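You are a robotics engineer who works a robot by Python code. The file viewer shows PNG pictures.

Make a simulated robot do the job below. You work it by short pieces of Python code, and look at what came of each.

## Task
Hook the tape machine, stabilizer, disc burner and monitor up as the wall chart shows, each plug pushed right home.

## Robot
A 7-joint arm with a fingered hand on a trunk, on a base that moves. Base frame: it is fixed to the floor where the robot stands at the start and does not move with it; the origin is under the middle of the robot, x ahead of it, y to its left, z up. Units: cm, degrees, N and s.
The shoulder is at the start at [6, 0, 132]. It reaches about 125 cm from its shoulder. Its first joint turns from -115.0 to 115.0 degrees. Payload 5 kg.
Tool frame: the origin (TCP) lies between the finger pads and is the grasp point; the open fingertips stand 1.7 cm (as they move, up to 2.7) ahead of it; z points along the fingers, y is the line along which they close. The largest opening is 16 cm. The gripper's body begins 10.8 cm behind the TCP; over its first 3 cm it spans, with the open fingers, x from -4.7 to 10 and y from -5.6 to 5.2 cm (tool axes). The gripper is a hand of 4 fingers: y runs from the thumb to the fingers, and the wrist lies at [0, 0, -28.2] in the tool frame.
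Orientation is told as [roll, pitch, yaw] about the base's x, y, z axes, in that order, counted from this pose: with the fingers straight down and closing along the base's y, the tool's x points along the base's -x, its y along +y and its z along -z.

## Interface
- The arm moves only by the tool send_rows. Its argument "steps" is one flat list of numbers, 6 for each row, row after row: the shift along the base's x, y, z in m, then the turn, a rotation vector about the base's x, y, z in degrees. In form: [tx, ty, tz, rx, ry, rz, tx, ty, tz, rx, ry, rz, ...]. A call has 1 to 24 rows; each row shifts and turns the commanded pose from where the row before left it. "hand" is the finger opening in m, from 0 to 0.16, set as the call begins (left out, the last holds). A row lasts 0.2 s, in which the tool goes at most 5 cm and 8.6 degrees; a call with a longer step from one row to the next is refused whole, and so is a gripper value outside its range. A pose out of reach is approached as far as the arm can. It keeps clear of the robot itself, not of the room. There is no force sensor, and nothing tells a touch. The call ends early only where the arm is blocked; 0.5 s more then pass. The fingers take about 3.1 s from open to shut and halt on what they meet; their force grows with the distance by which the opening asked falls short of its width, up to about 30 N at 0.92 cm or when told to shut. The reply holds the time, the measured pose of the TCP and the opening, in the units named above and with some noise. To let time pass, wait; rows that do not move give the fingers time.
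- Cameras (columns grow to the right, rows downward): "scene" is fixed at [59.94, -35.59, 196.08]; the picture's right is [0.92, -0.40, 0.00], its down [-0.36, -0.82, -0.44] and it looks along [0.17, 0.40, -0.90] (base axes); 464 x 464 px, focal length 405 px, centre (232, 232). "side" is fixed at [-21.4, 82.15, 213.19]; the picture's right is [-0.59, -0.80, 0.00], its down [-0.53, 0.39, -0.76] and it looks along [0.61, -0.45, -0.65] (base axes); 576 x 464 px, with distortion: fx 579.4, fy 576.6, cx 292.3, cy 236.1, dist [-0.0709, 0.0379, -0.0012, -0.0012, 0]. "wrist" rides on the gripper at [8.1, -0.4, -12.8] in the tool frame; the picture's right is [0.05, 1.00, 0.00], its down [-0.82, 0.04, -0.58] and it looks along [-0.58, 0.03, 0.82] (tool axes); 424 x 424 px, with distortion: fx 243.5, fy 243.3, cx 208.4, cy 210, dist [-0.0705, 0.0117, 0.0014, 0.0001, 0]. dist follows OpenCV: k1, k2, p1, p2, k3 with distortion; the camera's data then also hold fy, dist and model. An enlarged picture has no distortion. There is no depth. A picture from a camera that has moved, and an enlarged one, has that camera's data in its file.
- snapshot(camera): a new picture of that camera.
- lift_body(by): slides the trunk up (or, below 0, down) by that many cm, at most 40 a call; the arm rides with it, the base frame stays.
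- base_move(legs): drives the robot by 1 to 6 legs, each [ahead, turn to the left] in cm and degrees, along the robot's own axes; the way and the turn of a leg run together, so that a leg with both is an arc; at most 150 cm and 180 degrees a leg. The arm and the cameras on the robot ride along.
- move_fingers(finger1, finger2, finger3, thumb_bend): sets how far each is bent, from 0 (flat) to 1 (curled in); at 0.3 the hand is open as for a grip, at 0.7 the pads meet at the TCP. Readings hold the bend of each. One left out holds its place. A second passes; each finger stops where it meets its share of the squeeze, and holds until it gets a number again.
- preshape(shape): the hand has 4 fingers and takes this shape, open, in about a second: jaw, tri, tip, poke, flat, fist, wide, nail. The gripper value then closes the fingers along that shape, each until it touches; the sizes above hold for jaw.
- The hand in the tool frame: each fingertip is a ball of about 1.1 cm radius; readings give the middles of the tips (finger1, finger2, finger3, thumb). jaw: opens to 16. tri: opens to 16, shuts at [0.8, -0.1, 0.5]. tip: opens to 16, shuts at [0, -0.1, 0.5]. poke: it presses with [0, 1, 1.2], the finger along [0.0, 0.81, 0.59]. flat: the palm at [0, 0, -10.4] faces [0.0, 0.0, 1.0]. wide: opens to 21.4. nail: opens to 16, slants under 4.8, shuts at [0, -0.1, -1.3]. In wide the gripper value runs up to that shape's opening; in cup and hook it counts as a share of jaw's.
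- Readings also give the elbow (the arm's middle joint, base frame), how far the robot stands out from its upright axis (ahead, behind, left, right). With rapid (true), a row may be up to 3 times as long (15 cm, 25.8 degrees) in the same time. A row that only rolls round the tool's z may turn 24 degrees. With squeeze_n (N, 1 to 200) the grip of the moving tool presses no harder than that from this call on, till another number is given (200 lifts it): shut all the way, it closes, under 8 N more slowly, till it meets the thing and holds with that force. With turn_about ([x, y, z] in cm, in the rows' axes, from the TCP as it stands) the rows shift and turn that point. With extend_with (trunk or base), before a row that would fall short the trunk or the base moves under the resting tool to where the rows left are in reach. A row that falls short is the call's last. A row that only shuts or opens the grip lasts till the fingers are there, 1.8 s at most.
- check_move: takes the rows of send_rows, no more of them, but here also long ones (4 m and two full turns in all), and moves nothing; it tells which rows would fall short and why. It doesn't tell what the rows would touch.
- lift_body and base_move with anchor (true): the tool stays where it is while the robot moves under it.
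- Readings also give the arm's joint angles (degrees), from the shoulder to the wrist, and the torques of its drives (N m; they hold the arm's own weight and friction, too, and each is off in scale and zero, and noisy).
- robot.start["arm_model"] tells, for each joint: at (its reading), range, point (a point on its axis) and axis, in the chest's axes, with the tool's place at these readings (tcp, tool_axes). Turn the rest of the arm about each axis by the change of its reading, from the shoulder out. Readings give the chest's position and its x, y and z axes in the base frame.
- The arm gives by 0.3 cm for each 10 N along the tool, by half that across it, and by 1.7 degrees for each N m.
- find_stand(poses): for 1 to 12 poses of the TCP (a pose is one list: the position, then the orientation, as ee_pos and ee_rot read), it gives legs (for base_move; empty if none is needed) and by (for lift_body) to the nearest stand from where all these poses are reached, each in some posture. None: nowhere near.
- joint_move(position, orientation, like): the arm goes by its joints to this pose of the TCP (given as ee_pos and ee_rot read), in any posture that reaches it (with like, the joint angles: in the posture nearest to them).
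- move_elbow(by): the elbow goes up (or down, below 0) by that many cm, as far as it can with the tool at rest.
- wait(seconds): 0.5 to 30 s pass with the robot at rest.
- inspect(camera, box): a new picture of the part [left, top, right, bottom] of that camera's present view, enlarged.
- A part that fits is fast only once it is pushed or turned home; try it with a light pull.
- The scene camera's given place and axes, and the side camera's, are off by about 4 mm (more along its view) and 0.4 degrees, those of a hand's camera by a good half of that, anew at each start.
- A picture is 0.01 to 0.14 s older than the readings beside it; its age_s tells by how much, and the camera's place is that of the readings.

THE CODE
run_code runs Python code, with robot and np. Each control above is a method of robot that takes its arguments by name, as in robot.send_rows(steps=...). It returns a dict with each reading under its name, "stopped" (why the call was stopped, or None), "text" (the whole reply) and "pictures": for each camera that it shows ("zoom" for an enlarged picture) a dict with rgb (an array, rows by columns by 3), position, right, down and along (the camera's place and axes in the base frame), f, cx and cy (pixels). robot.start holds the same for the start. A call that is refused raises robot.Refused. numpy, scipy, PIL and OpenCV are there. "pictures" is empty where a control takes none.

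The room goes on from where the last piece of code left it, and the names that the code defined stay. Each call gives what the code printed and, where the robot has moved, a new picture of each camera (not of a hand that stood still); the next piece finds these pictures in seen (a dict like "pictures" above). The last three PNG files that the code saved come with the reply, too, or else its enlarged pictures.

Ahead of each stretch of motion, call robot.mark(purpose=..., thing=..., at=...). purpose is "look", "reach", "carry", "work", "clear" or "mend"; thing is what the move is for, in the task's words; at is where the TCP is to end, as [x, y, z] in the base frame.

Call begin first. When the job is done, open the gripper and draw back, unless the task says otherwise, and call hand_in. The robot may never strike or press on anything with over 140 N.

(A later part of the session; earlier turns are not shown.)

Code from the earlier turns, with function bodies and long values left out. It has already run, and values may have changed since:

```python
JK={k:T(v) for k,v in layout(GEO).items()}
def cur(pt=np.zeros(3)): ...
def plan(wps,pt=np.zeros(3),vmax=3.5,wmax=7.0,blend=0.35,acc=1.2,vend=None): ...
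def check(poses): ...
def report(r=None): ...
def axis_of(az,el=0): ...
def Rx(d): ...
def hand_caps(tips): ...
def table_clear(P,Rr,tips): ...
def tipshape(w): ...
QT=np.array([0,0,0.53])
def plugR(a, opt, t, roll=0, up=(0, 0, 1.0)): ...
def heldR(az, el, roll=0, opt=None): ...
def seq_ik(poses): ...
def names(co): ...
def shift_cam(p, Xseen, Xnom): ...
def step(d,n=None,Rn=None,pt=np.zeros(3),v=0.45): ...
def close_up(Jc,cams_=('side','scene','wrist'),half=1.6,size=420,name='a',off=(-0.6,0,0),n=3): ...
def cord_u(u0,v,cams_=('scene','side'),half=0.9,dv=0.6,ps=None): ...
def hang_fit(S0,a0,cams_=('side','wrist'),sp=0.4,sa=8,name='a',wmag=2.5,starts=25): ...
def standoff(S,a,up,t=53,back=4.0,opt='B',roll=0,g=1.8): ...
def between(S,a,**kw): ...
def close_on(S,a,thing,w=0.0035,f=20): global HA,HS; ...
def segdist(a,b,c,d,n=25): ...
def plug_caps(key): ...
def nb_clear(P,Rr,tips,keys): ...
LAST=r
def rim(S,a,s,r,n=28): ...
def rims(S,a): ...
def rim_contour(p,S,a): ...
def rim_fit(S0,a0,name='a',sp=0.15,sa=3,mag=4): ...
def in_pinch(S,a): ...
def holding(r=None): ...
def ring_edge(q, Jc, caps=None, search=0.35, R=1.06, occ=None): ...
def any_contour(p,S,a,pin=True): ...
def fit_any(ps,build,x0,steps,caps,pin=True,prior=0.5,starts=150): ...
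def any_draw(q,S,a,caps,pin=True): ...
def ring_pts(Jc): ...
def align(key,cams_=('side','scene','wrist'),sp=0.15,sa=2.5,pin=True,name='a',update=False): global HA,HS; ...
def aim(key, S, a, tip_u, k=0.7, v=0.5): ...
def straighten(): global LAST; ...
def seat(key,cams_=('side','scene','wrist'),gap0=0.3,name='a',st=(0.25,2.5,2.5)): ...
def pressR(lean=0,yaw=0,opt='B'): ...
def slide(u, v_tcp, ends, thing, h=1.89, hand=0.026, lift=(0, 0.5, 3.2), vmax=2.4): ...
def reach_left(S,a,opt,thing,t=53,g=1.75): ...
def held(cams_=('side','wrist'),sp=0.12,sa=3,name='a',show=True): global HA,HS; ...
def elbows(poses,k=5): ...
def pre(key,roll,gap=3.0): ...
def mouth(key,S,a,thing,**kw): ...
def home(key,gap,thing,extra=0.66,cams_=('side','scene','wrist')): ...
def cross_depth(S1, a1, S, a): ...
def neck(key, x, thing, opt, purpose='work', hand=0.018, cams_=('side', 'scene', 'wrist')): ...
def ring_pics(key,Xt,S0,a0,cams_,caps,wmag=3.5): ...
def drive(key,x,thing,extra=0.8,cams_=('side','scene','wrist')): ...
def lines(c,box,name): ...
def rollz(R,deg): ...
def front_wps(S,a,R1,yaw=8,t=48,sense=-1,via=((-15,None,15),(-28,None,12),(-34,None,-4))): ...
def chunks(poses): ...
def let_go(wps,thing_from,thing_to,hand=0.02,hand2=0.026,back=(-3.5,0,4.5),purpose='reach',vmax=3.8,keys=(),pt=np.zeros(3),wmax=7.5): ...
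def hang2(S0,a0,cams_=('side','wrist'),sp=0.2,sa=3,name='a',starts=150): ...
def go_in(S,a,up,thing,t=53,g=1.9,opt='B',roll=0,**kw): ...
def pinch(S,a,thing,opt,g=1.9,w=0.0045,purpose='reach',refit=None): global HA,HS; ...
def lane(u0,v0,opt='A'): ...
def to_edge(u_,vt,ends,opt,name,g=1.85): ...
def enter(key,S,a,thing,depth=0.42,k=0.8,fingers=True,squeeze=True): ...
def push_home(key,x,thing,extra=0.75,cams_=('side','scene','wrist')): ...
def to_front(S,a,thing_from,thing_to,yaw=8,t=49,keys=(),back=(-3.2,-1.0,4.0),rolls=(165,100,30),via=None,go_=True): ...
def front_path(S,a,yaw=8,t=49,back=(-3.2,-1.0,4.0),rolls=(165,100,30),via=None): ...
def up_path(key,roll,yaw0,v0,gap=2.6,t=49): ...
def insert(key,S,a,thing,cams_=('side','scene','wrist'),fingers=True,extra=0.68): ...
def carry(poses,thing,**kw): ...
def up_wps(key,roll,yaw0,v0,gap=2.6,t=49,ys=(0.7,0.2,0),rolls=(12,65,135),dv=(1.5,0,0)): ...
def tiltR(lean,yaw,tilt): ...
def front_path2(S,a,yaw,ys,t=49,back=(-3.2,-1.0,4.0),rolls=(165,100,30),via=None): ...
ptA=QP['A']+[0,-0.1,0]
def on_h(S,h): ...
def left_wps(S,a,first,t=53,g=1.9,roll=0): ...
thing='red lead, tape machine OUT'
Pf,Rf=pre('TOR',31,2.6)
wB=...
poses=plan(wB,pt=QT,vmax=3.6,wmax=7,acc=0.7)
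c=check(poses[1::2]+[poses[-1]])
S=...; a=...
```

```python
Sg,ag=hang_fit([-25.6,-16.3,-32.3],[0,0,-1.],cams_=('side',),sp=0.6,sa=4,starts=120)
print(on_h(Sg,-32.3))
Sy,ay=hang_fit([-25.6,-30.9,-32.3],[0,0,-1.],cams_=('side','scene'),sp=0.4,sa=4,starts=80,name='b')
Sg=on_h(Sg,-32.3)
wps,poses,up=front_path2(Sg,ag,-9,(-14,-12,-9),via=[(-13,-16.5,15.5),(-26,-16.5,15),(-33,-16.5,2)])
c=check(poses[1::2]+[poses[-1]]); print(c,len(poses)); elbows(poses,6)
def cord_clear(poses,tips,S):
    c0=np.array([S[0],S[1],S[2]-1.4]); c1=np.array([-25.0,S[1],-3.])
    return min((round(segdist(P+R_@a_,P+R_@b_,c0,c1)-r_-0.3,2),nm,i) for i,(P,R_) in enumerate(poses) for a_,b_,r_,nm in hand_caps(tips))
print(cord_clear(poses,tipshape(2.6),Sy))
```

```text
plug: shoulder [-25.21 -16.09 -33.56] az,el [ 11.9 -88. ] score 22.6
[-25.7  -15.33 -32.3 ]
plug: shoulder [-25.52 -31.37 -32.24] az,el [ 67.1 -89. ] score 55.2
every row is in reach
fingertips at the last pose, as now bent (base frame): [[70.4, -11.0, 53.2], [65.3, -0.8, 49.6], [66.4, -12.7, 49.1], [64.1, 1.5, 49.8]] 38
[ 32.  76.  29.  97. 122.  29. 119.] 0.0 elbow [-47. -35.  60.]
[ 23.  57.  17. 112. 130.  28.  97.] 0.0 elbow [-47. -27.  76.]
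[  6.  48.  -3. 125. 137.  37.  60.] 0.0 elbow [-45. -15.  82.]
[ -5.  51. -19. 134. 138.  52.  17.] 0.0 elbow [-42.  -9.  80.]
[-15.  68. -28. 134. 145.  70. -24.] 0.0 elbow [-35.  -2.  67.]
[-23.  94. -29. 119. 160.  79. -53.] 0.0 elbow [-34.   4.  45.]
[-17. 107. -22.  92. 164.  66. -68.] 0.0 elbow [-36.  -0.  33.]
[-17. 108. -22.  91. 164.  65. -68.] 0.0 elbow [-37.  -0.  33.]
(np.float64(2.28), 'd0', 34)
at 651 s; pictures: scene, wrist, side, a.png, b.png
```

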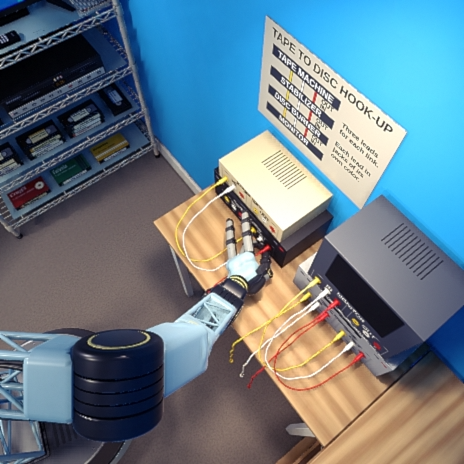

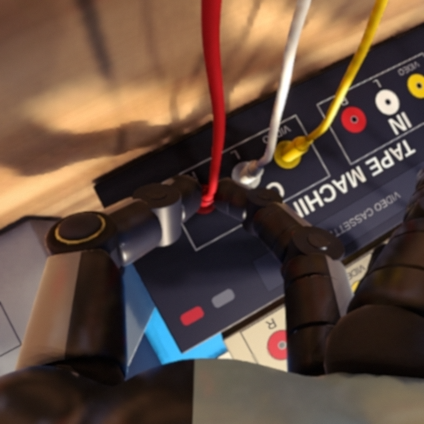

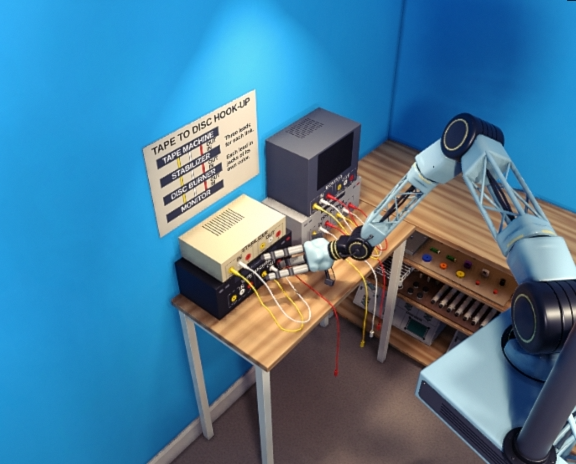

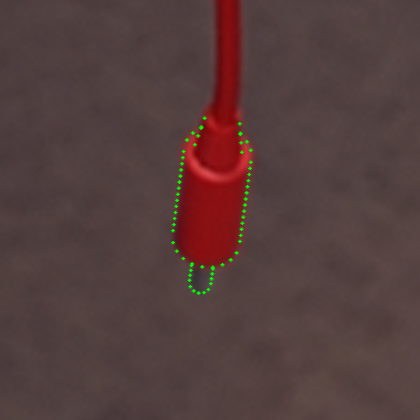

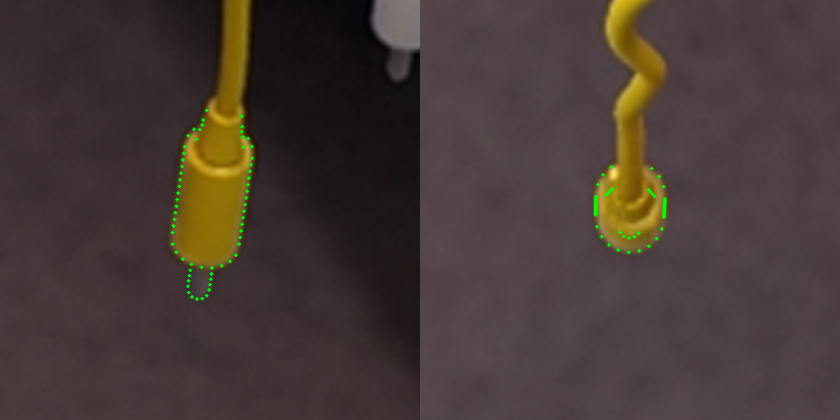

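```python
ag=np.array([0.02,0.0,-1.]); ag/=np.linalg.norm(ag)
wps,poses,up=front_path2(Sg,ag,-13,(-16,-15,-13),via=[(-13,-16.5,15.5),(-26,-16.5,15),(-33,-16.5,2)])
c=check(poses[1::2]+[poses[-1]]); print(c,len(poses),cord_clear(poses,tipshape(2.6),Sy))
if c.startswith('every'):
    r=let_go(wps,'red lead, tape machine OUT','free plug of the red lead',back=(-3.2,-1.3,4.0),keys=('TOW','TOR'),pt=ptA)
    S,a=rim_fit(Sg,ag,sp=0.25,sa=3); S=cross_depth(Sg,ag,S,a); in_pinch(S,a)
```

```text
every row is in reach
fingertips at the last pose, as now bent (base frame): [[71.3, -10.5, 53.3], [65.4, -0.7, 49.6], [67.3, -12.5, 49.2], [64.0, 1.5, 49.8]] 38 (np.float64(2.07), 'd2', 37)
rows 38 units (2.11, 'd3-tape') table (3.36, 'd3') plugs (np.float64(0.26), 'd3-TOR')
opened to 2.05 [0.01, 0.66, 0.01, 0.65]
t 661.2 TCP [-25.89 -15.23 -30.04] err [ 0.12  0.12 -0.24] rot err [0.39 0.11 0.43] bend [0.01, 0.64, 0.01, 0.63] tips [[2.9, 12.5, -1.52], [-0.03, 2.27, 0.58], [-2.98, 12.47, -1.57], [0.01, -2.59, 0.38]] 
 q [-14.5, 107.7, -21.9, 88.9, 158.8, 64.4, -70.0] tq [0.72, -36.47, -5.84, 1.68, 0.46, 1.3, -0.13] elbow [-37.  -3.  33.] chest [0.07, 0.05, 132.23]
rims: shoulder [-25.9  -15.38 -32.34] az,el [ 25.9 -88.5] score 24.5
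crossed [-25.9  -15.38 -32.31] [0.11, 0.11]
g 1.88  across -0.43  along the pinch 0.08  tilt 49.4
at 661 s; pictures: scene, wrist, side, a.png
```

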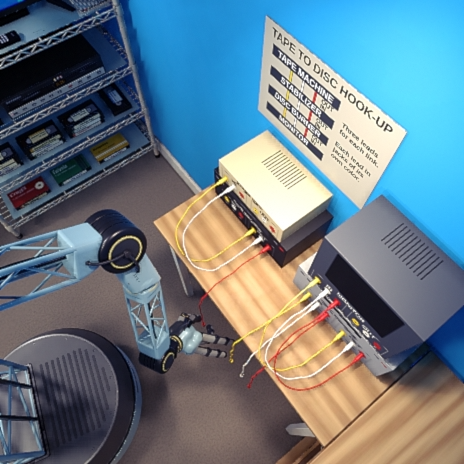

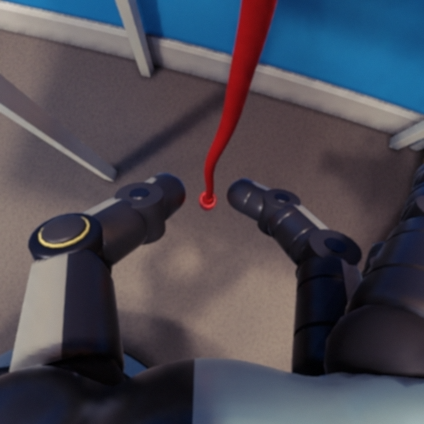

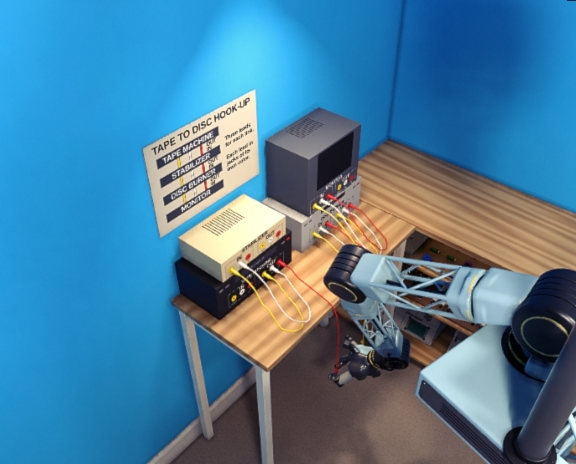

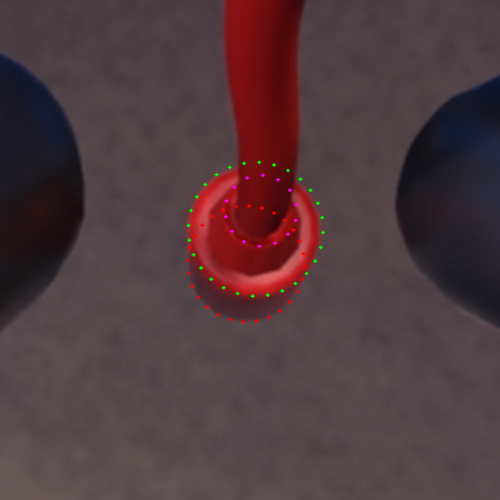

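```python
thing='red lead, stabilizer IN'
S,a=rim_fit(S,a,sp=0.15,sa=2); in_pinch(S,a)
r=pinch(S,a,thing,'A')
S,a=held(cams_=('wrist',),sp=0.08,sa=2,name='c')
w2=up_wps('SIR',33,-13,Sg[1],ys=(-15,-20,-23),rolls=(12,70,147),dv=(0,0,0))
poses=plan(w2,pt=QT,vmax=3.6,wmax=7.5,acc=0.8)
c=check(poses[1::2]+[poses[-1]]); print(c,len(poses),cord_clear(poses,LAST['fingertips'],Sy))
print('max dist to first plug',max(np.linalg.norm(p-(JK['TOR']+[-4,0,0])) for p,R_ in poses))
print([nb_clear(p,R_,LAST['fingertips'],('SIW','SIY'))[0] for p,R_ in poses[-6:]])
```

```text
rims: shoulder [-25.9  -15.38 -32.31] az,el [ 25.9 -88.5] score 24.2
g 1.88  across -0.43  along the pinch 0.08  tilt 49.4
rows 1 least clearance (30.41, 'cam-tape') (9.1, 'cam')
shifted [-0.33 -0.26  0.02]
rims: shoulder [-25.84 -15.34 -32.31] az,el [ 10.4 -87.7] score 24.6
g 1.87  across -0.06  along the pinch -0.14  tilt 50.2
rows 4 least clearance (30.41, 'cam-tape') (9.1, 'cam')
closed: tips 2.71 apart, width 1.13 [0.21, 0.7, 0.21, 0.67]
held: shoulder [-1.33 -0.12  1.87] axis [-0.63 -0.05  0.77] score 7.3 | world [-25.91 -15.35 -32.33] [ 61.4 -85.7] g 1.88  across -0.18  along the pinch -0.02  tilt 50.8
every row is in reach
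fingertips at the last pose, as now bent (base frame): [[77.5, 26.5, 99.7], [82.1, 18.5, 97.3], [81.7, 25.3, 103.8], [82.7, 16.2, 96.1]] 36 (np.float64(4.25), 'd2', 0)
max dist to first plug 41.19476460597655
[(np.float64(6.32), 'd1-SIW'), (np.float64(4.33), 'd1-SIW'), (np.float64(2.8), 'd1-SIW'), (np.float64(1.91), 'd1-SIW'), (np.float64(1.44), 'd1-SIW'), (np.float64(1.23), 'd1-SIW')]
at 664 s; pictures: scene, wrist, side, a.png, b.png, c.png
```

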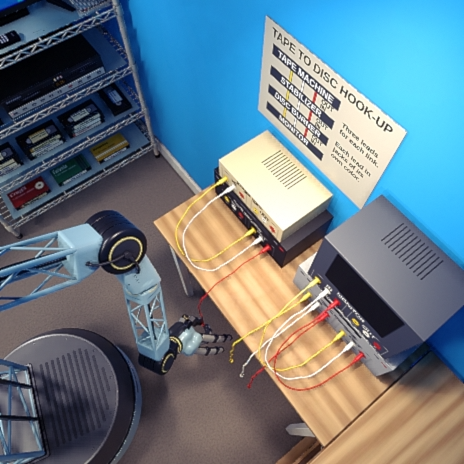

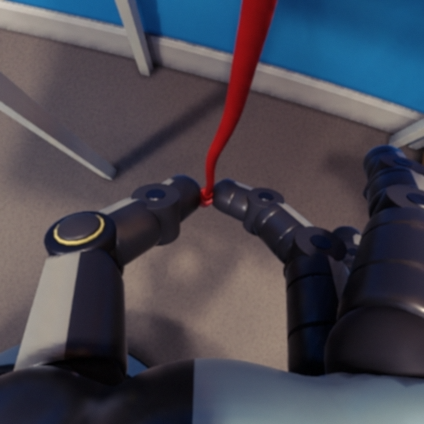

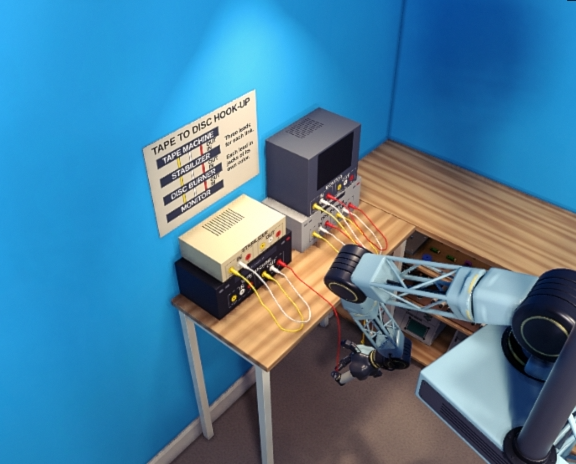

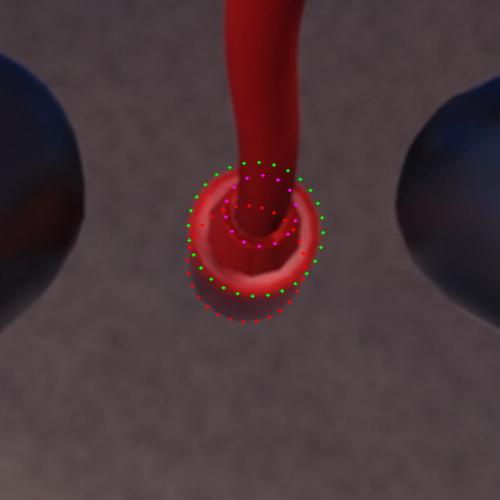

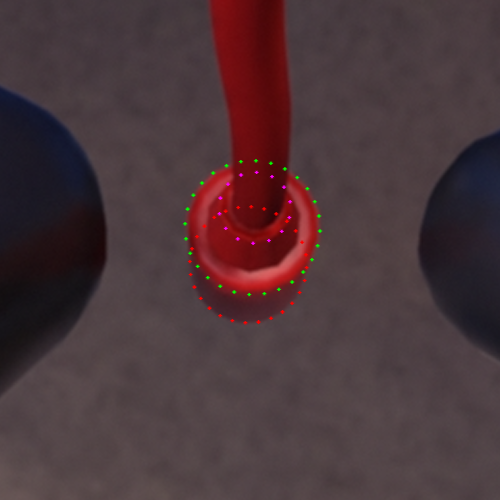

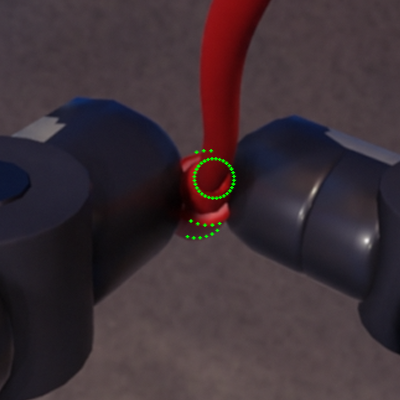

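```python
carry(poses,thing); report()
S,a=align('SIR',update=True)
```

```text
rows 36 least clearance (3.19, 'd2-stab') (9.18, 'cam')
width 1.1 tips 2.71
width 1.1 tips 2.71
t 671.6 TCP [-4.93 -2.69 16.95] err [-0.03  0.17 -0.16] rot err [-0.25 -0.01 -0.26] bend [0.23, 0.7, 0.27, 0.67] tips [[3.01, 9.9, 0.3], [0.04, 1.18, 0.45], [-3.02, 9.44, 0.53], [-0.07, -1.53, 0.31]] 
 q [28.5, 65.5, 37.6, 112.6, 153.2, 30.8, 93.0] tq [0.34, -38.9, 12.01, -4.11, -0.51, 1.55, 0.01] elbow [-46. -31.  70.] chest [-0.07, -0.0, 132.0]
wrist ring off [ 0.   -0.04  0.06] share 0.32 score 0.56
shoulder - jack [-2.68  0.17 -0.1 ] (expected [-2.67  0.17 -0.07] ) tip - jack [-1.3   0.16 -0.07] az,el [-0.5  1.5] score 47.4 | in hand [-1.3  -0.13  1.89] [-0.65 -0.05  0.76]
at 672 s; pictures: scene, wrist, side, a.png
```

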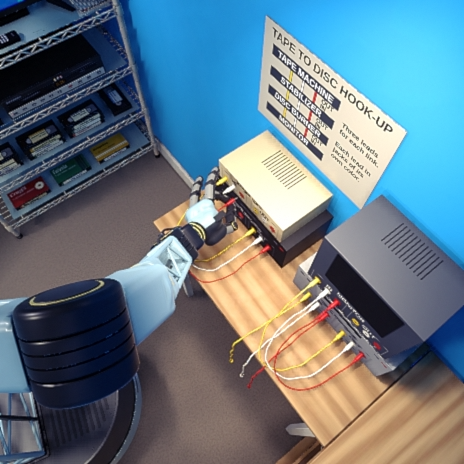

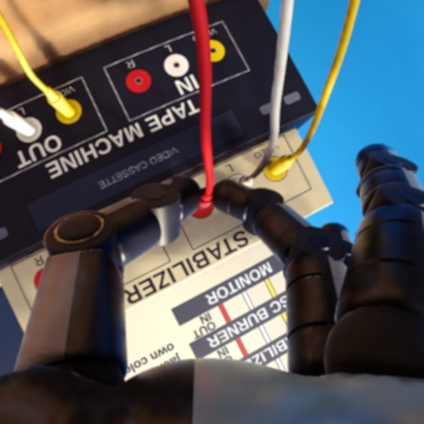

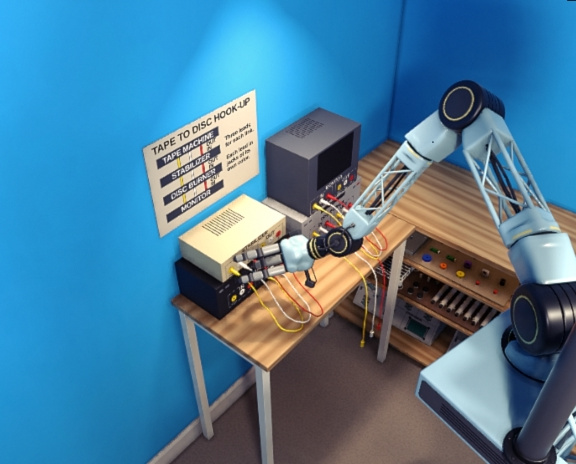

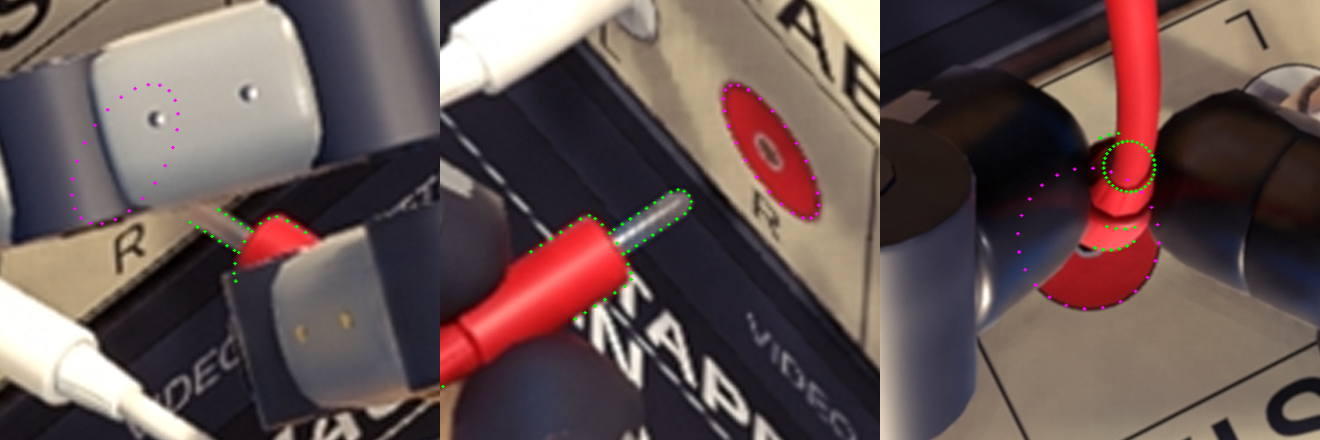

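```python
x=insert('SIR',S,a,thing,cams_=('scene','wrist'),extra=0.75)
```

```text
rows 3 least clearance (1.94, 'd2-stab') (14.9, 'm3')
wrist ring off [ 0.   -0.12 -0.01] share 0.28 score 0.59
shoulder - jack [-1.51 -0.06 -0.05] (expected [-1.51 -0.13 -0.12] ) tip - jack [-0.13 -0.06 -0.05] az,el [-0.2  0.1] score 31.0 | in hand [-1.33 -0.04  1.88] [-0.65 -0.05  0.76]
g 1.89  across -0.13  along the pinch 0.06  tilt 49.2
rows 3 least clearance (1.65, 'd2-stab') (15.04, 'm3')
lag 0.03 tq [1.06, -40.8, 11.38, -7.11, -0.28, 2.32, 0.04]
rows 2 least clearance (1.65, 'd2-stab') (15.04, 'm3')
squeezed: tips 2.66 apart
bend [0.01, 0.7, 0.02, 0.67] tips apart 2.66 [[2.94, 12.53, -1.61], [0.02, 1.13, 0.38], [-2.91, 12.43, -1.55], [-0.07, -1.53, 0.31]]
wrist ring off [ 0.   -0.04  0.01] share 0.24 score 0.59
SIR gap 1.02 az 1.0 el 0.1 score 22.5 | in hand [-1.37 -0.12  1.92] [-0.65 -0.03  0.76]
g 1.95  across -0.15  along the pinch -0.06  tilt 49.8
rows 6 least clearance (-0.09, 'd3-stab') (15.06, 'm3')
t 676.5 TCP [-2.11 -2.85 17.19] err [-0.59  0.14 -0.21] rot err [-0.37  0.6   0.25] bend [0.01, 0.7, 0.0, 0.68] tips [[2.97, 12.48, -1.83], [0.02, 1.13, 0.38], [-2.94, 12.65, -1.58], [-0.07, -1.53, 0.31]] 
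 q [25.9, 65.0, 36.3, 107.9, 150.5, 26.1, 98.4] tq [2.42, -45.06, 14.88, -16.35, -0.01, 5.34, 0.08] elbow [-45. -29.  70.] chest [0.02, 0.09, 132.1]
wrist ring off [0.   0.02 0.04] share 0.22 score 0.49
SIR gap 0.00 az -0.4 el 0.6 score 21.7 | in hand [-1.26 -0.15  1.74] [-0.66 -0.05  0.75]
g 1.75  across -0.14  along the pinch -0.06  tilt 48.4
rows 3 least clearance (0.17, 'd3-stab') (15.06, 'm3')
t 677.4 TCP [-2.24 -2.94 17.14] err [ 0.08  0.05 -0.16] rot err [-0.33  0.35  0.09] bend [0.01, 0.7, 0.0, 0.68] tips [[2.97, 12.48, -1.83], [0.02, 1.13, 0.38], [-2.94, 12.65, -1.58], [-0.07, -1.53, 0.31]] 
 q [25.9, 64.9, 36.2, 108.3, 150.6, 26.8, 98.3] tq [1.2, -40.77, 10.87, -6.21, -0.19, 1.94, 0.03] elbow [-45. -29.  70.] chest [0.02, 0.08, 132.08]
wrist ring off [ 0.   -0.13  0.05] share 0.19 score 0.51
SIR gap 0.01 az -0.6 el 0.3 score 20.7 | in hand [-1.32 -0.04  1.94] [-0.66 -0.06  0.75]
at 677 s; pictures: scene, wrist, side, c.png, b.png, a.png
```

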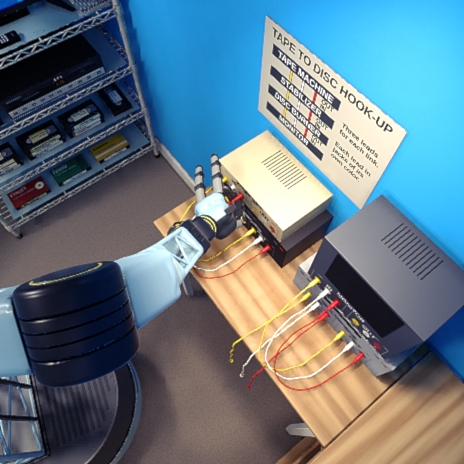

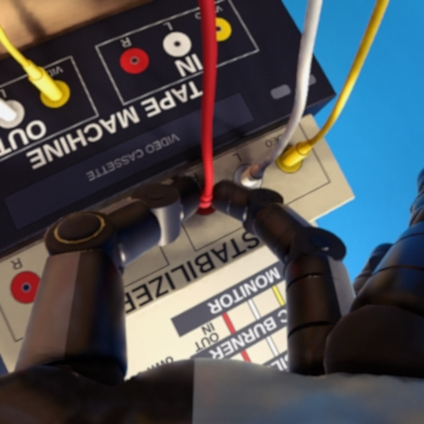

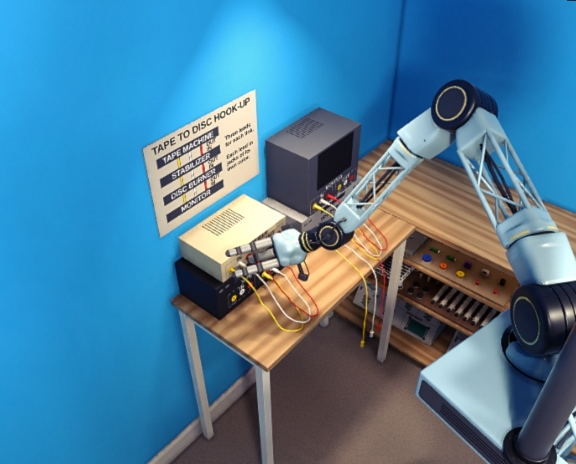

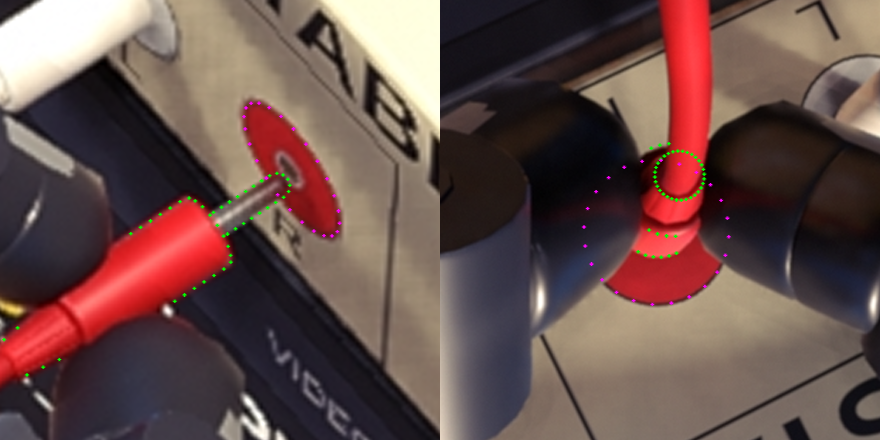

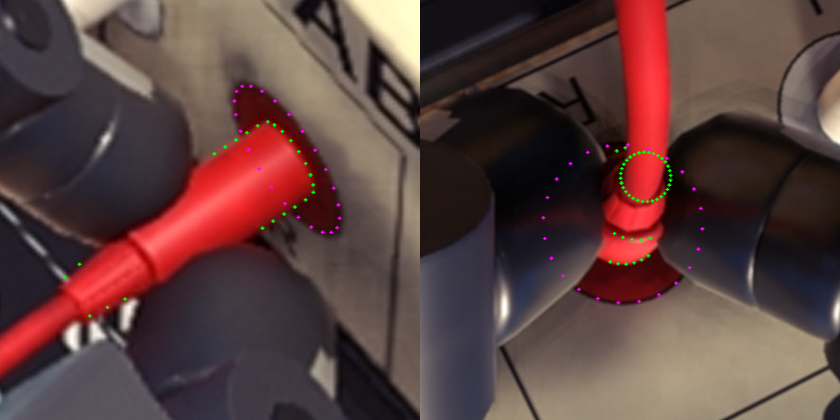

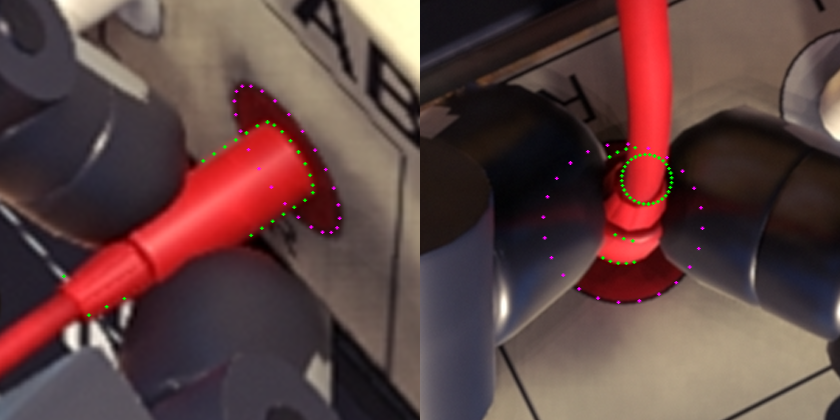

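```python
Sy,ay=hang_fit([-25.5,-31.4,-32.3],[0,0,-1.],cams_=('side','scene'),sp=0.3,sa=4,starts=60,name='a')
Sw,aw=hang_fit([-25.6,-37,-32.3],[0,0,-1.],cams_=('side','scene'),sp=0.5,sa=4,starts=120,name='b')
Sr,ar=hang_fit([-25.6,-41.7,-32.3],[0,0,-1.],cams_=('side','scene'),sp=0.5,sa=4,starts=120,name='c')
for yaw in (0,5,10,15,20,25,30,45,55):
    up=np.array([-np.cos(np.radians(yaw)),np.sin(np.radians(yaw)),0]); M,Rg=standoff(Sy,ay,up,49,0,'A',0,1.9); P=M-Rg@ptA
    tp=tipshape(2.6); tr=[[3,9.4,0.4],[0,1.3,0.6],[-3,9.4,0.4],[0,-1.5,0.3]]
    print(yaw,[cord_clear([(P,Rg)],t_,S_)[:2] for t_ in (tp,tr) for S_ in (Sw,Sr)],table_clear(P,Rg,tp))
```

```text
plug: shoulder [-25.49 -31.38 -32.29] az,el [ 41.  -88.3] score 58.8
plug: shoulder [-25.42 -37.42 -32.54] az,el [ 21.7 -89.3] score 65.3
plug: shoulder [-25.62 -41.71 -32.35] az,el [ 16.  -87.7] score 42.6
0 [(np.float64(0.83), 'm1'), (np.float64(-0.47), 'm0'), (np.float64(0.45), 'm0'), (np.float64(0.01), 'm0')] (8.83, 'cam')
5 [(np.float64(1.15), 'm1'), (np.float64(0.2), 'd0'), (np.float64(0.85), 'm0'), (np.float64(-0.3), 'd0')] (8.8, 'cam')
10 [(np.float64(1.5), 'm1'), (np.float64(0.94), 'd0'), (np.float64(1.28), 'm0'), (np.float64(-0.68), 'd0')] (8.75, 'cam')
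15 [(np.float64(1.87), 'm1'), (np.float64(1.75), 'd0'), (np.float64(1.75), 'm0'), (np.float64(-0.76), 'd0')] (8.69, 'cam')
20 [(np.float64(2.18), 'd1'), (np.float64(2.53), 'd0'), (np.float64(2.19), 'm0'), (np.float64(-0.05), 'd0')] (8.62, 'cam')
25 [(np.float64(2.41), 'd1'), (np.float64(3.36), 'd0'), (np.float64(2.66), 'm0'), (np.float64(0.78), 'd0')] (8.53, 'cam')
30 [(np.float64(2.63), 'd1'), (np.float64(4.23), 'd0'), (np.float64(3.12), 'd0'), (np.float64(1.63), 'd0')] (8.44, 'cam')
45 [(np.float64(3.19), 'd1'), (np.float64(6.89), 'd0'), (np.float64(3.68), 'd1'), (np.float64(4.16), 'd0')] (8.08, 'cam')
55 [(np.float64(3.6), 'd1'), (np.float64(7.63), 'd1'), (np.float64(3.89), 'd1'), (np.float64(5.81), 'd0')] (7.8, 'cam')
at 677 s; pictures: a.png, b.png, c.png
```

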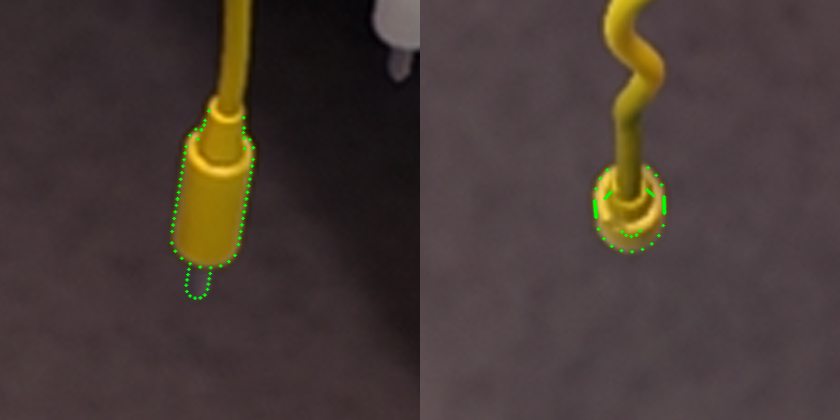

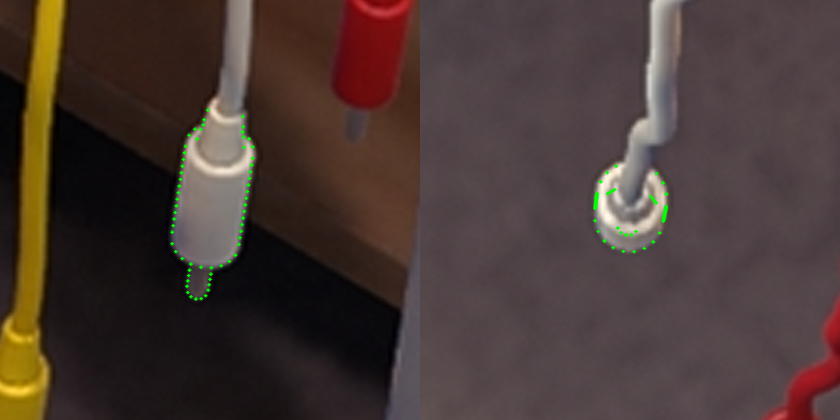

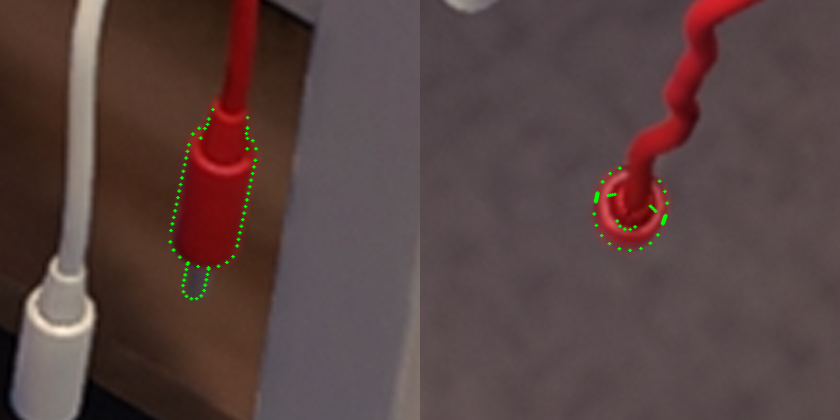

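```python
def hangR(az,el,roll=0,t=49):
    a=axis_of(az,el); up=np.array([-np.cos(np.radians(az))*np.sin(np.radians(el)),-np.sin(np.radians(az))*np.sin(np.radians(el)),np.cos(np.radians(el))])
    return plugR(a,'A',t,roll,up=up)
def front_path3(S,a,yaw,t=49,back=(-3.2,-1.3,4.0),err=(0.1,0.05,-0.2)):
    up=np.array([-np.cos(np.radians(yaw)),np.sin(np.radians(yaw)),0]); M,Rg=standoff(S,a,up,t,0,'A',0,1.9); M=M-np.array(err); Pg=M-4*Rg[:,2]
    P,Rr=cur(ptA); v=S[1]
    wps=[((-15,P[1]-3.5,P[2]+6.5),hangR(15,-14,18)),((-31,0.4*P[1]+0.6*(v+7),14),hangR(65,-48)),((-35,v+7,-7),hangR(180-yaw-18,-78)),(Pg+3*up+[0,0,6],Rg),(Pg,Rg),(M,Rg)]
    return wps,plan([(P+np.array(back),Rr)]+wps,pt=ptA,vmax=3.8,wmax=7.5,acc=0.9),up
for yaw in (35,45):
    wps,poses,up=front_path3(Sy,ay,yaw)
    elbows(poses,4); print(check(poses[1::2]+[poses[-1]]),len(poses))
    tp=tipshape(2.6)
    print([cord_clear(poses,tp,S_) for S_ in (Sw,Sr,Sy)],min(table_clear(p,R_,tp) for p,R_ in poses))
```

```text
[ 27.  64.  37. 110. 150.  27.  98.] 0.0 elbow [-46. -30.  71.]
[ 33.  52.  40. 118. 145.  13.  98.] 0.0 elbow [-52. -30.  80.]
[ 41.  51.  46. 119. 135. -12.  85.] 0.0 elbow [-57. -33.  81.]
[ 39.  51.  43. 120. 125. -26.  70.] 0.0 elbow [-56. -32.  81.]
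[ 28.  52.  31. 122. 102. -28.  68.] 0.0 elbow [-50. -28.  80.]
[ 23.  62.  24. 124.  61. -37.  81.] 0.0 elbow [-45. -28.  72.]
[ 22.  77.  16. 121.  28. -53.  80.] 0.0 elbow [-42. -29.  59.]
[ 23.  95.  10. 102.   5. -58.  80.] 0.0 elbow [-43. -30.  43.]
[ 22. 103.   9.  86.   5. -51.  80.] 0.0 elbow [-44. -29.  37.]
[ 22. 103.   9.  86.   5. -51.  80.] 0.0 elbow [-44. -29.  37.]
every row is in reach
fingertips at the last pose, as now bent (base frame): [[65.0, -27.7, 53.0], [68.3, -16.6, 49.8], [60.9, -26.0, 48.9], [69.2, -14.1, 49.9]] 33
[(np.float64(2.79), 'd1', 32), (np.float64(5.22), 'd0', 32), (np.float64(0.72), 'd3', 32)] (6.42, 'm3')
[ 27.  64.  37. 109. 150.  27.  98.] 0.0 elbow [-46. -30.  71.]
[ 33.  53.  40. 118. 145.  13.  98.] 0.0 elbow [-52. -30.  79.]
[ 40.  51.  46. 119. 135. -12.  85.] 0.0 elbow [-56. -32.  81.]
[ 39.  52.  43. 120. 125. -26.  70.] 0.0 elbow [-56. -33.  80.]
[ 28.  52.  31. 122. 102. -28.  69.] 0.0 elbow [-50. -28.  80.]
[ 21.  64.  22. 123.  61. -39.  83.] 0.0 elbow [-44. -27.  70.]
[ 18.  82.  14. 115.  31. -55.  86.] 0.0 elbow [-40. -27.  55.]
[ 17.  98.   9.  95.  17. -56.  85.] 0.0 elbow [-41. -26.  41.]
[ 17. 102.   8.  86.  17. -51.  84.] 0.0 elbow [-41. -25.  37.]
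every row is in reach
fingertips at the last pose, as now bent (base frame): [[62.9, -26.9, 53.0], [68.1, -16.5, 49.8], [59.2, -24.5, 48.9], [69.4, -14.2, 49.9]] 32
[(np.float64(3.17), 'd1', 31), (np.float64(6.99), 'd0', 31), (np.float64(0.63), 'cam', 31)] (6.15, 'm3')
at 677 s; pictures: scene, wrist, side
```

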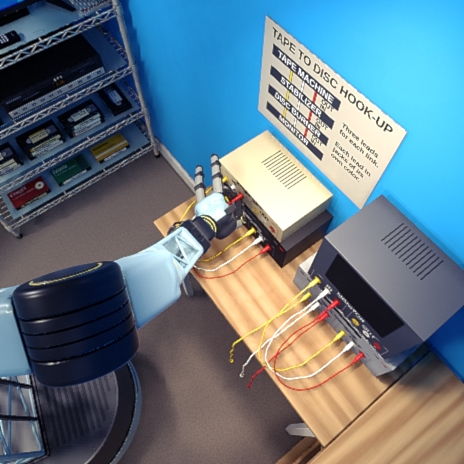

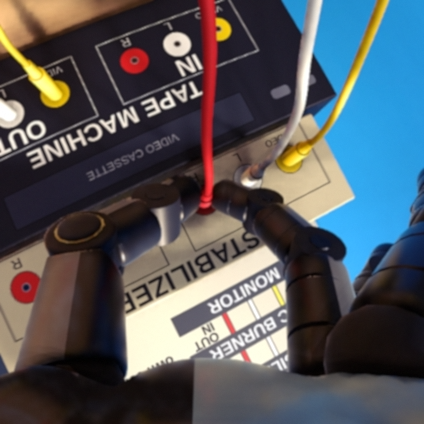

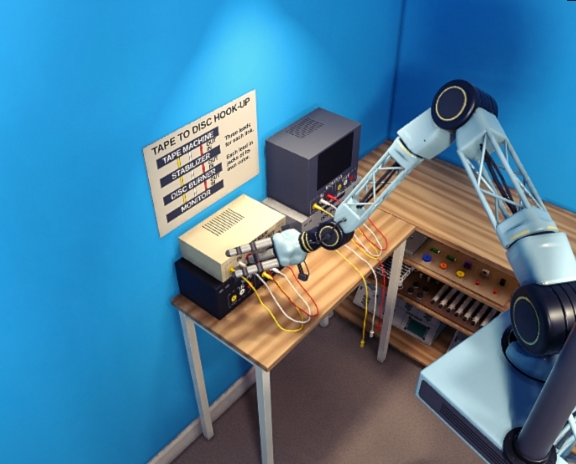

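```python
wps,poses,up=front_path3(Sy,ay,35)
r=let_go(wps,'red lead, stabilizer IN','free plug of the yellow lead from the burner',back=(-3.2,-1.3,4.0),keys=('SIW','SIR'),pt=ptA)
S,a=rim_fit(Sy,ay,sp=0.25,sa=3); S=cross_depth(Sy,ay,S,a); in_pinch(S,a)
```

```text
rows 33 units (2.06, 'd3-stab') table (6.63, 'm3') plugs (np.float64(0.45), 'd3-SIR')
opened to 1.84 [0.02, 0.66, 0.0, 0.65]
t 686.3 TCP [-25.94 -31.26 -29.91] err [ 0.    0.13 -0.13] rot err [ 0.01 -0.02  0.15] bend [0.01, 0.64, 0.0, 0.63] tips [[2.97, 12.4, -1.55], [0.02, 2.35, 0.61], [-2.97, 12.45, -1.48], [0.04, -2.51, 0.45]] 
 q [22.7, 102.4, 10.0, 86.9, 4.5, -50.7, 78.9] tq [0.76, -39.09, 3.51, 0.01, -0.32, -1.42, -0.12] elbow [-44. -29.  37.] chest [-0.01, -0.06, 131.77]
rims: shoulder [-25.5  -31.37 -32.29] az,el [ 23.8 -88.4] score 29.1
crossed [-25.51 -31.36 -32.25] [0.0, 0.0]
g 1.94  across 0.07  along the pinch -0.03  tilt 49.5
at 686 s; pictures: scene, wrist, side, a.png
```

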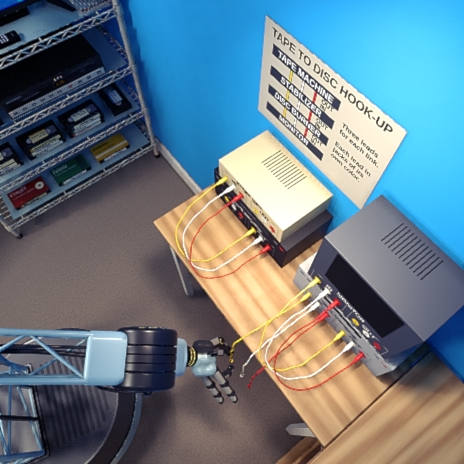

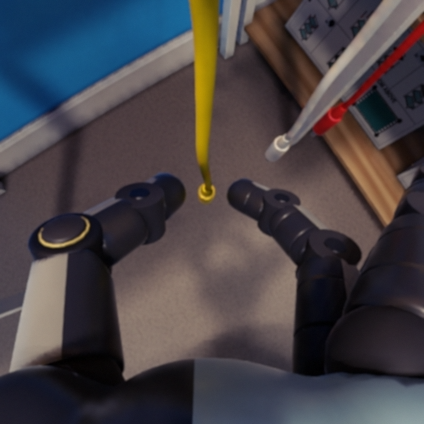

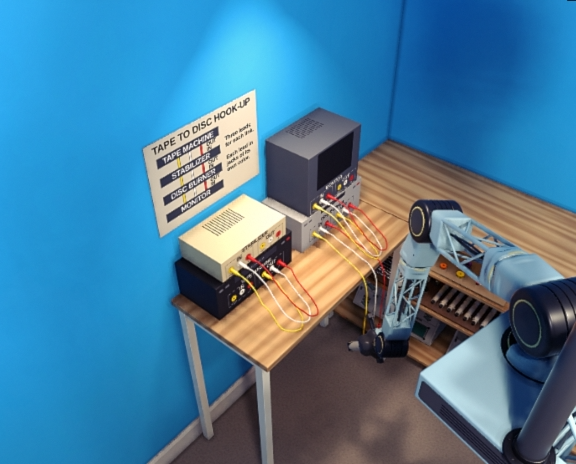

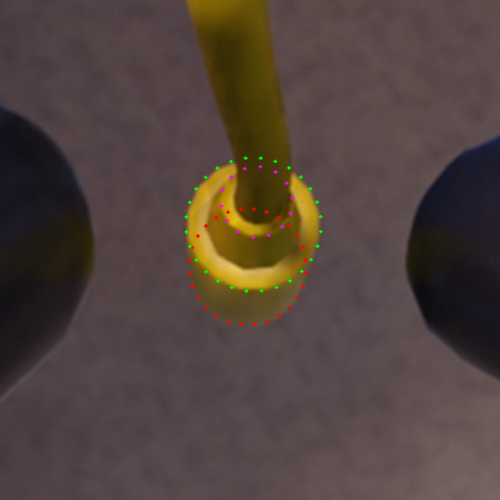

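```python
thing='yellow lead, stabilizer OUT'
r=pinch(S,a,thing,'A')
S_,a_=held(cams_=('wrist',),sp=0.08,sa=2,name='b')
def up_wps3(key,roll,v0,yaw=35):
    Pf,Rf=pre(key,roll,2.6); v1=Pf[1]; f=lambda s:v0+(v1-v0)*s
    return [((-32,f(0.15),-22),heldR(180-yaw-10,-83)),((-37,f(0.42),-5),heldR(103,-63)),((-30,f(0.72),16),heldR(48,-32,5)),(Pf+[-7.5,-1.2,3.2],Rf),(Pf,Rf)]
poses=plan(up_wps3('SOY',33,Sy[1]),pt=QT,vmax=3.6,wmax=7.2,acc=0.8)
elbows(poses,4); c=check(poses[1::2]+[poses[-1]]); print(c,len(poses))
print([cord_clear(poses,LAST['fingertips'],S_) for S_ in (Sw,Sr)])
print('max dist to first plug',max(np.linalg.norm(p-(JK['BIY']+[-4,0,0])) for p,R_ in poses))
print([nb_clear(p,R_,LAST['fingertips'],('SIW','SIY','SIR'))[0] for p,R_ in poses[-6:]])
```

```text
rows 1 least clearance (29.45, 'cam-burner') (8.25, 'cam')
shifted [ 0.06 -0.13 -0.04]
rims: shoulder [-25.5  -31.37 -32.25] az,el [ 25.  -88.3] score 29.6
g 2.01  across -0.01  along the pinch -0.13  tilt 49.5
rows 4 least clearance (29.45, 'cam-burner') (8.25, 'cam')
closed: tips 2.90 apart, width 0.83 [0.19, 0.69, 0.17, 0.68]
held: shoulder [-1.36 -0.16  2.02] axis [-0.65 -0.04  0.76] score 10.9 | world [-25.52 -31.32 -32.26] [ 38.8 -86.1] g 2.02  across -0.08  along the pinch -0.09  tilt 49.8
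[ 23. 102.  10.  88.   6. -51.  79.] 0.0 elbow [-44. -30.  37.]
[ 21.  91.  12. 104.  20. -51.  77.] 0.0 elbow [-41. -29.  47.]
[ 22.  74.  18. 118.  47. -38.  78.] 0.0 elbow [-42. -29.  62.]
[ 26.  60.  22. 122.  82. -22.  71.] 0.0 elbow [-47. -29.  73.]
[ 41.  56.  38. 122. 112. -23.  61.] 0.0 elbow [-56. -35.  77.]
[ 51.  57.  49. 122. 126. -18.  68.] 0.0 elbow [-61. -39.  77.]
[ 52.  61.  48. 121. 135.   0.  79.] 0.0 elbow [-61. -41.  74.]
[ 46.  65.  46. 120. 150.  23.  86.] 0.0 elbow [-57. -40.  70.]
[ 40.  70.  45. 110. 151.  21.  87.] 0.0 elbow [-52. -38.  66.]
[ 40.  70.  45. 110. 151.  21.  87.] 0.0 elbow [-52. -38.  66.]
every row is in reach
fingertips at the last pose, as now bent (base frame): [[78.8, 20.3, 100.4], [83.5, 12.4, 97.5], [83.1, 19.3, 104.5], [84.0, 9.9, 96.2]] 33
[(np.float64(3.68), 'd1', 0), (np.float64(3.58), 'd0', 0)]
max dist to first plug 41.02697064338777
[(np.float64(8.35), 'd1-SIR'), (np.float64(6.62), 'd1-SIR'), (np.float64(5.15), 'd0-SIW'), (np.float64(3.8), 'd0-SIW'), (np.float64(3.03), 'd0-SIW'), (np.float64(2.67), 'd0-SIW')]
at 689 s; pictures: scene, wrist, side, b.png
```

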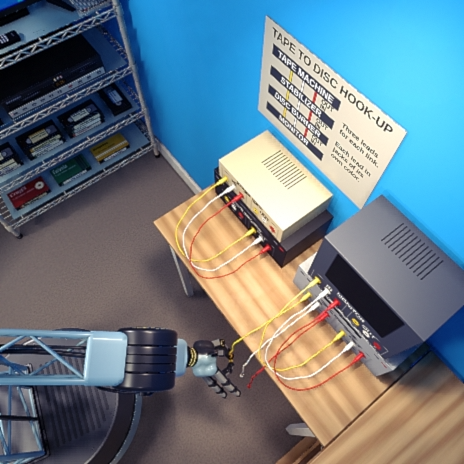

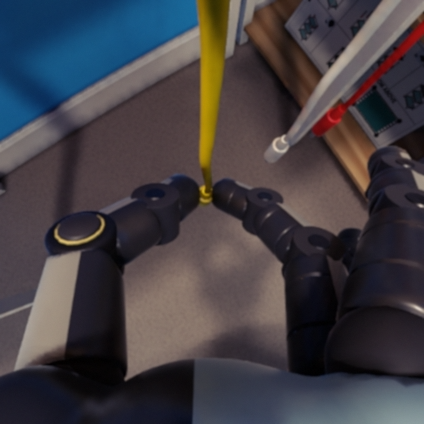

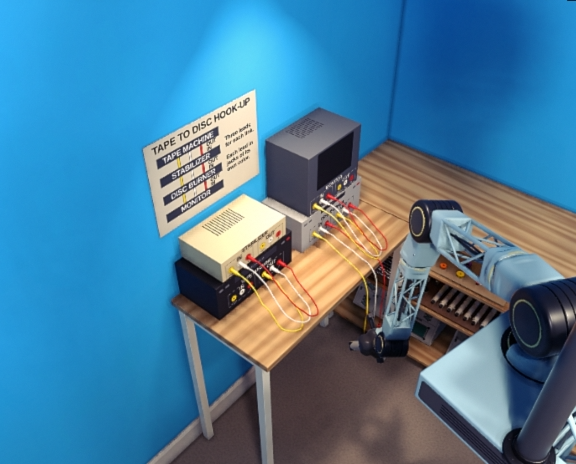

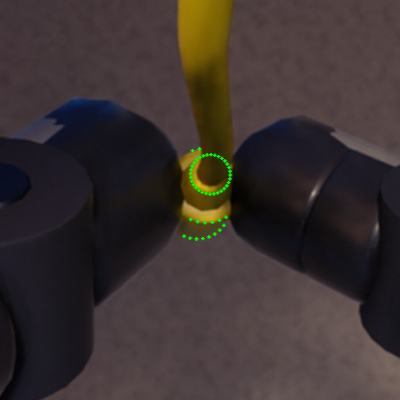

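```python
carry(poses,thing); report()
S,a=align('SOY',update=True)
```

```text
rows 33 least clearance (3.45, 'd3-stab') (7.38, 'p3')
width 0.84 tips 2.90
width 0.79 tips 2.90
t 696.4 TCP [-4.99 -9.15 17.02] err [ 0.04  0.09 -0.22] rot err [-0.06  0.08  0.08] bend [0.27, 0.69, 0.17, 0.68] tips [[2.97, 9.51, 0.51], [0.04, 1.31, 0.55], [-3.01, 10.57, 0.02], [0.03, -1.59, 0.28]] 
 q [38.1, 68.9, 43.1, 109.9, 147.3, 22.1, 92.5] tq [0.51, -39.77, 13.16, -4.41, -0.35, 1.64, 0.05] elbow [-51. -37.  67.] chest [0.03, 0.01, 132.1]
wrist ring off [ 0.   -0.11 -0.02] share 0.36 score 0.60
shoulder - jack [-2.51  0.17 -0.15] (expected [-2.53  0.09 -0.2 ] ) tip - jack [-1.13  0.17 -0.21] az,el [ 0.2 -2.3] score 51.4 | in hand [-1.38 -0.07  2.04] [-0.62 -0.05  0.78]
at 697 s; pictures: scene, wrist, side, a.png
```

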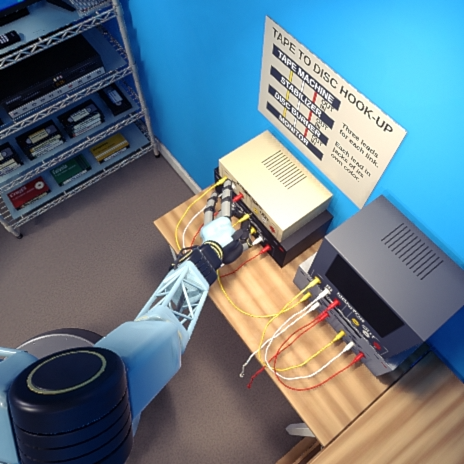

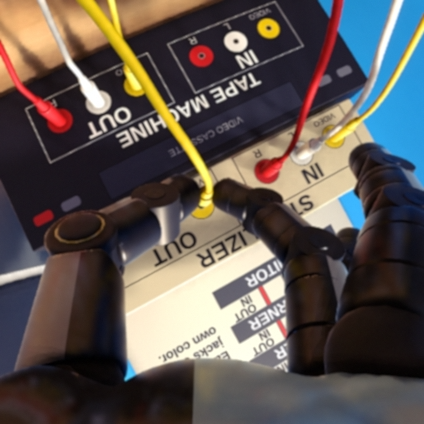

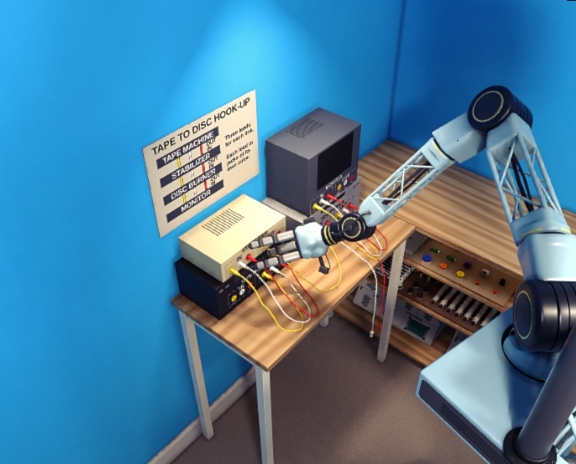

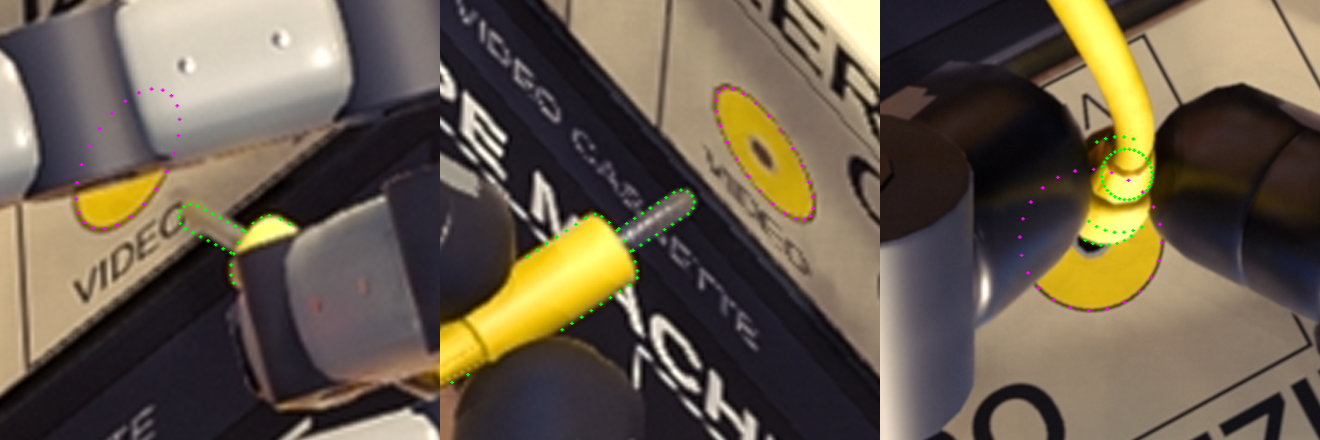

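```python
HA=np.array([-0.655,-0.05,0.754]); HA/=np.linalg.norm(HA)
S,a=align('SOY',update=True,sp=0.1,sa=1.5)
```

```text
wrist ring off [ 0.   -0.11 -0.02] share 0.36 score 0.61
shoulder - jack [-2.49  0.18 -0.16] (expected [-2.51  0.17 -0.15] ) tip - jack [-1.12  0.13 -0.14] az,el [-1.9  1.1] score 55.1 | in hand [-1.38 -0.07  2.06] [-0.67 -0.06  0.74]
at 697 s; pictures: a.png
```

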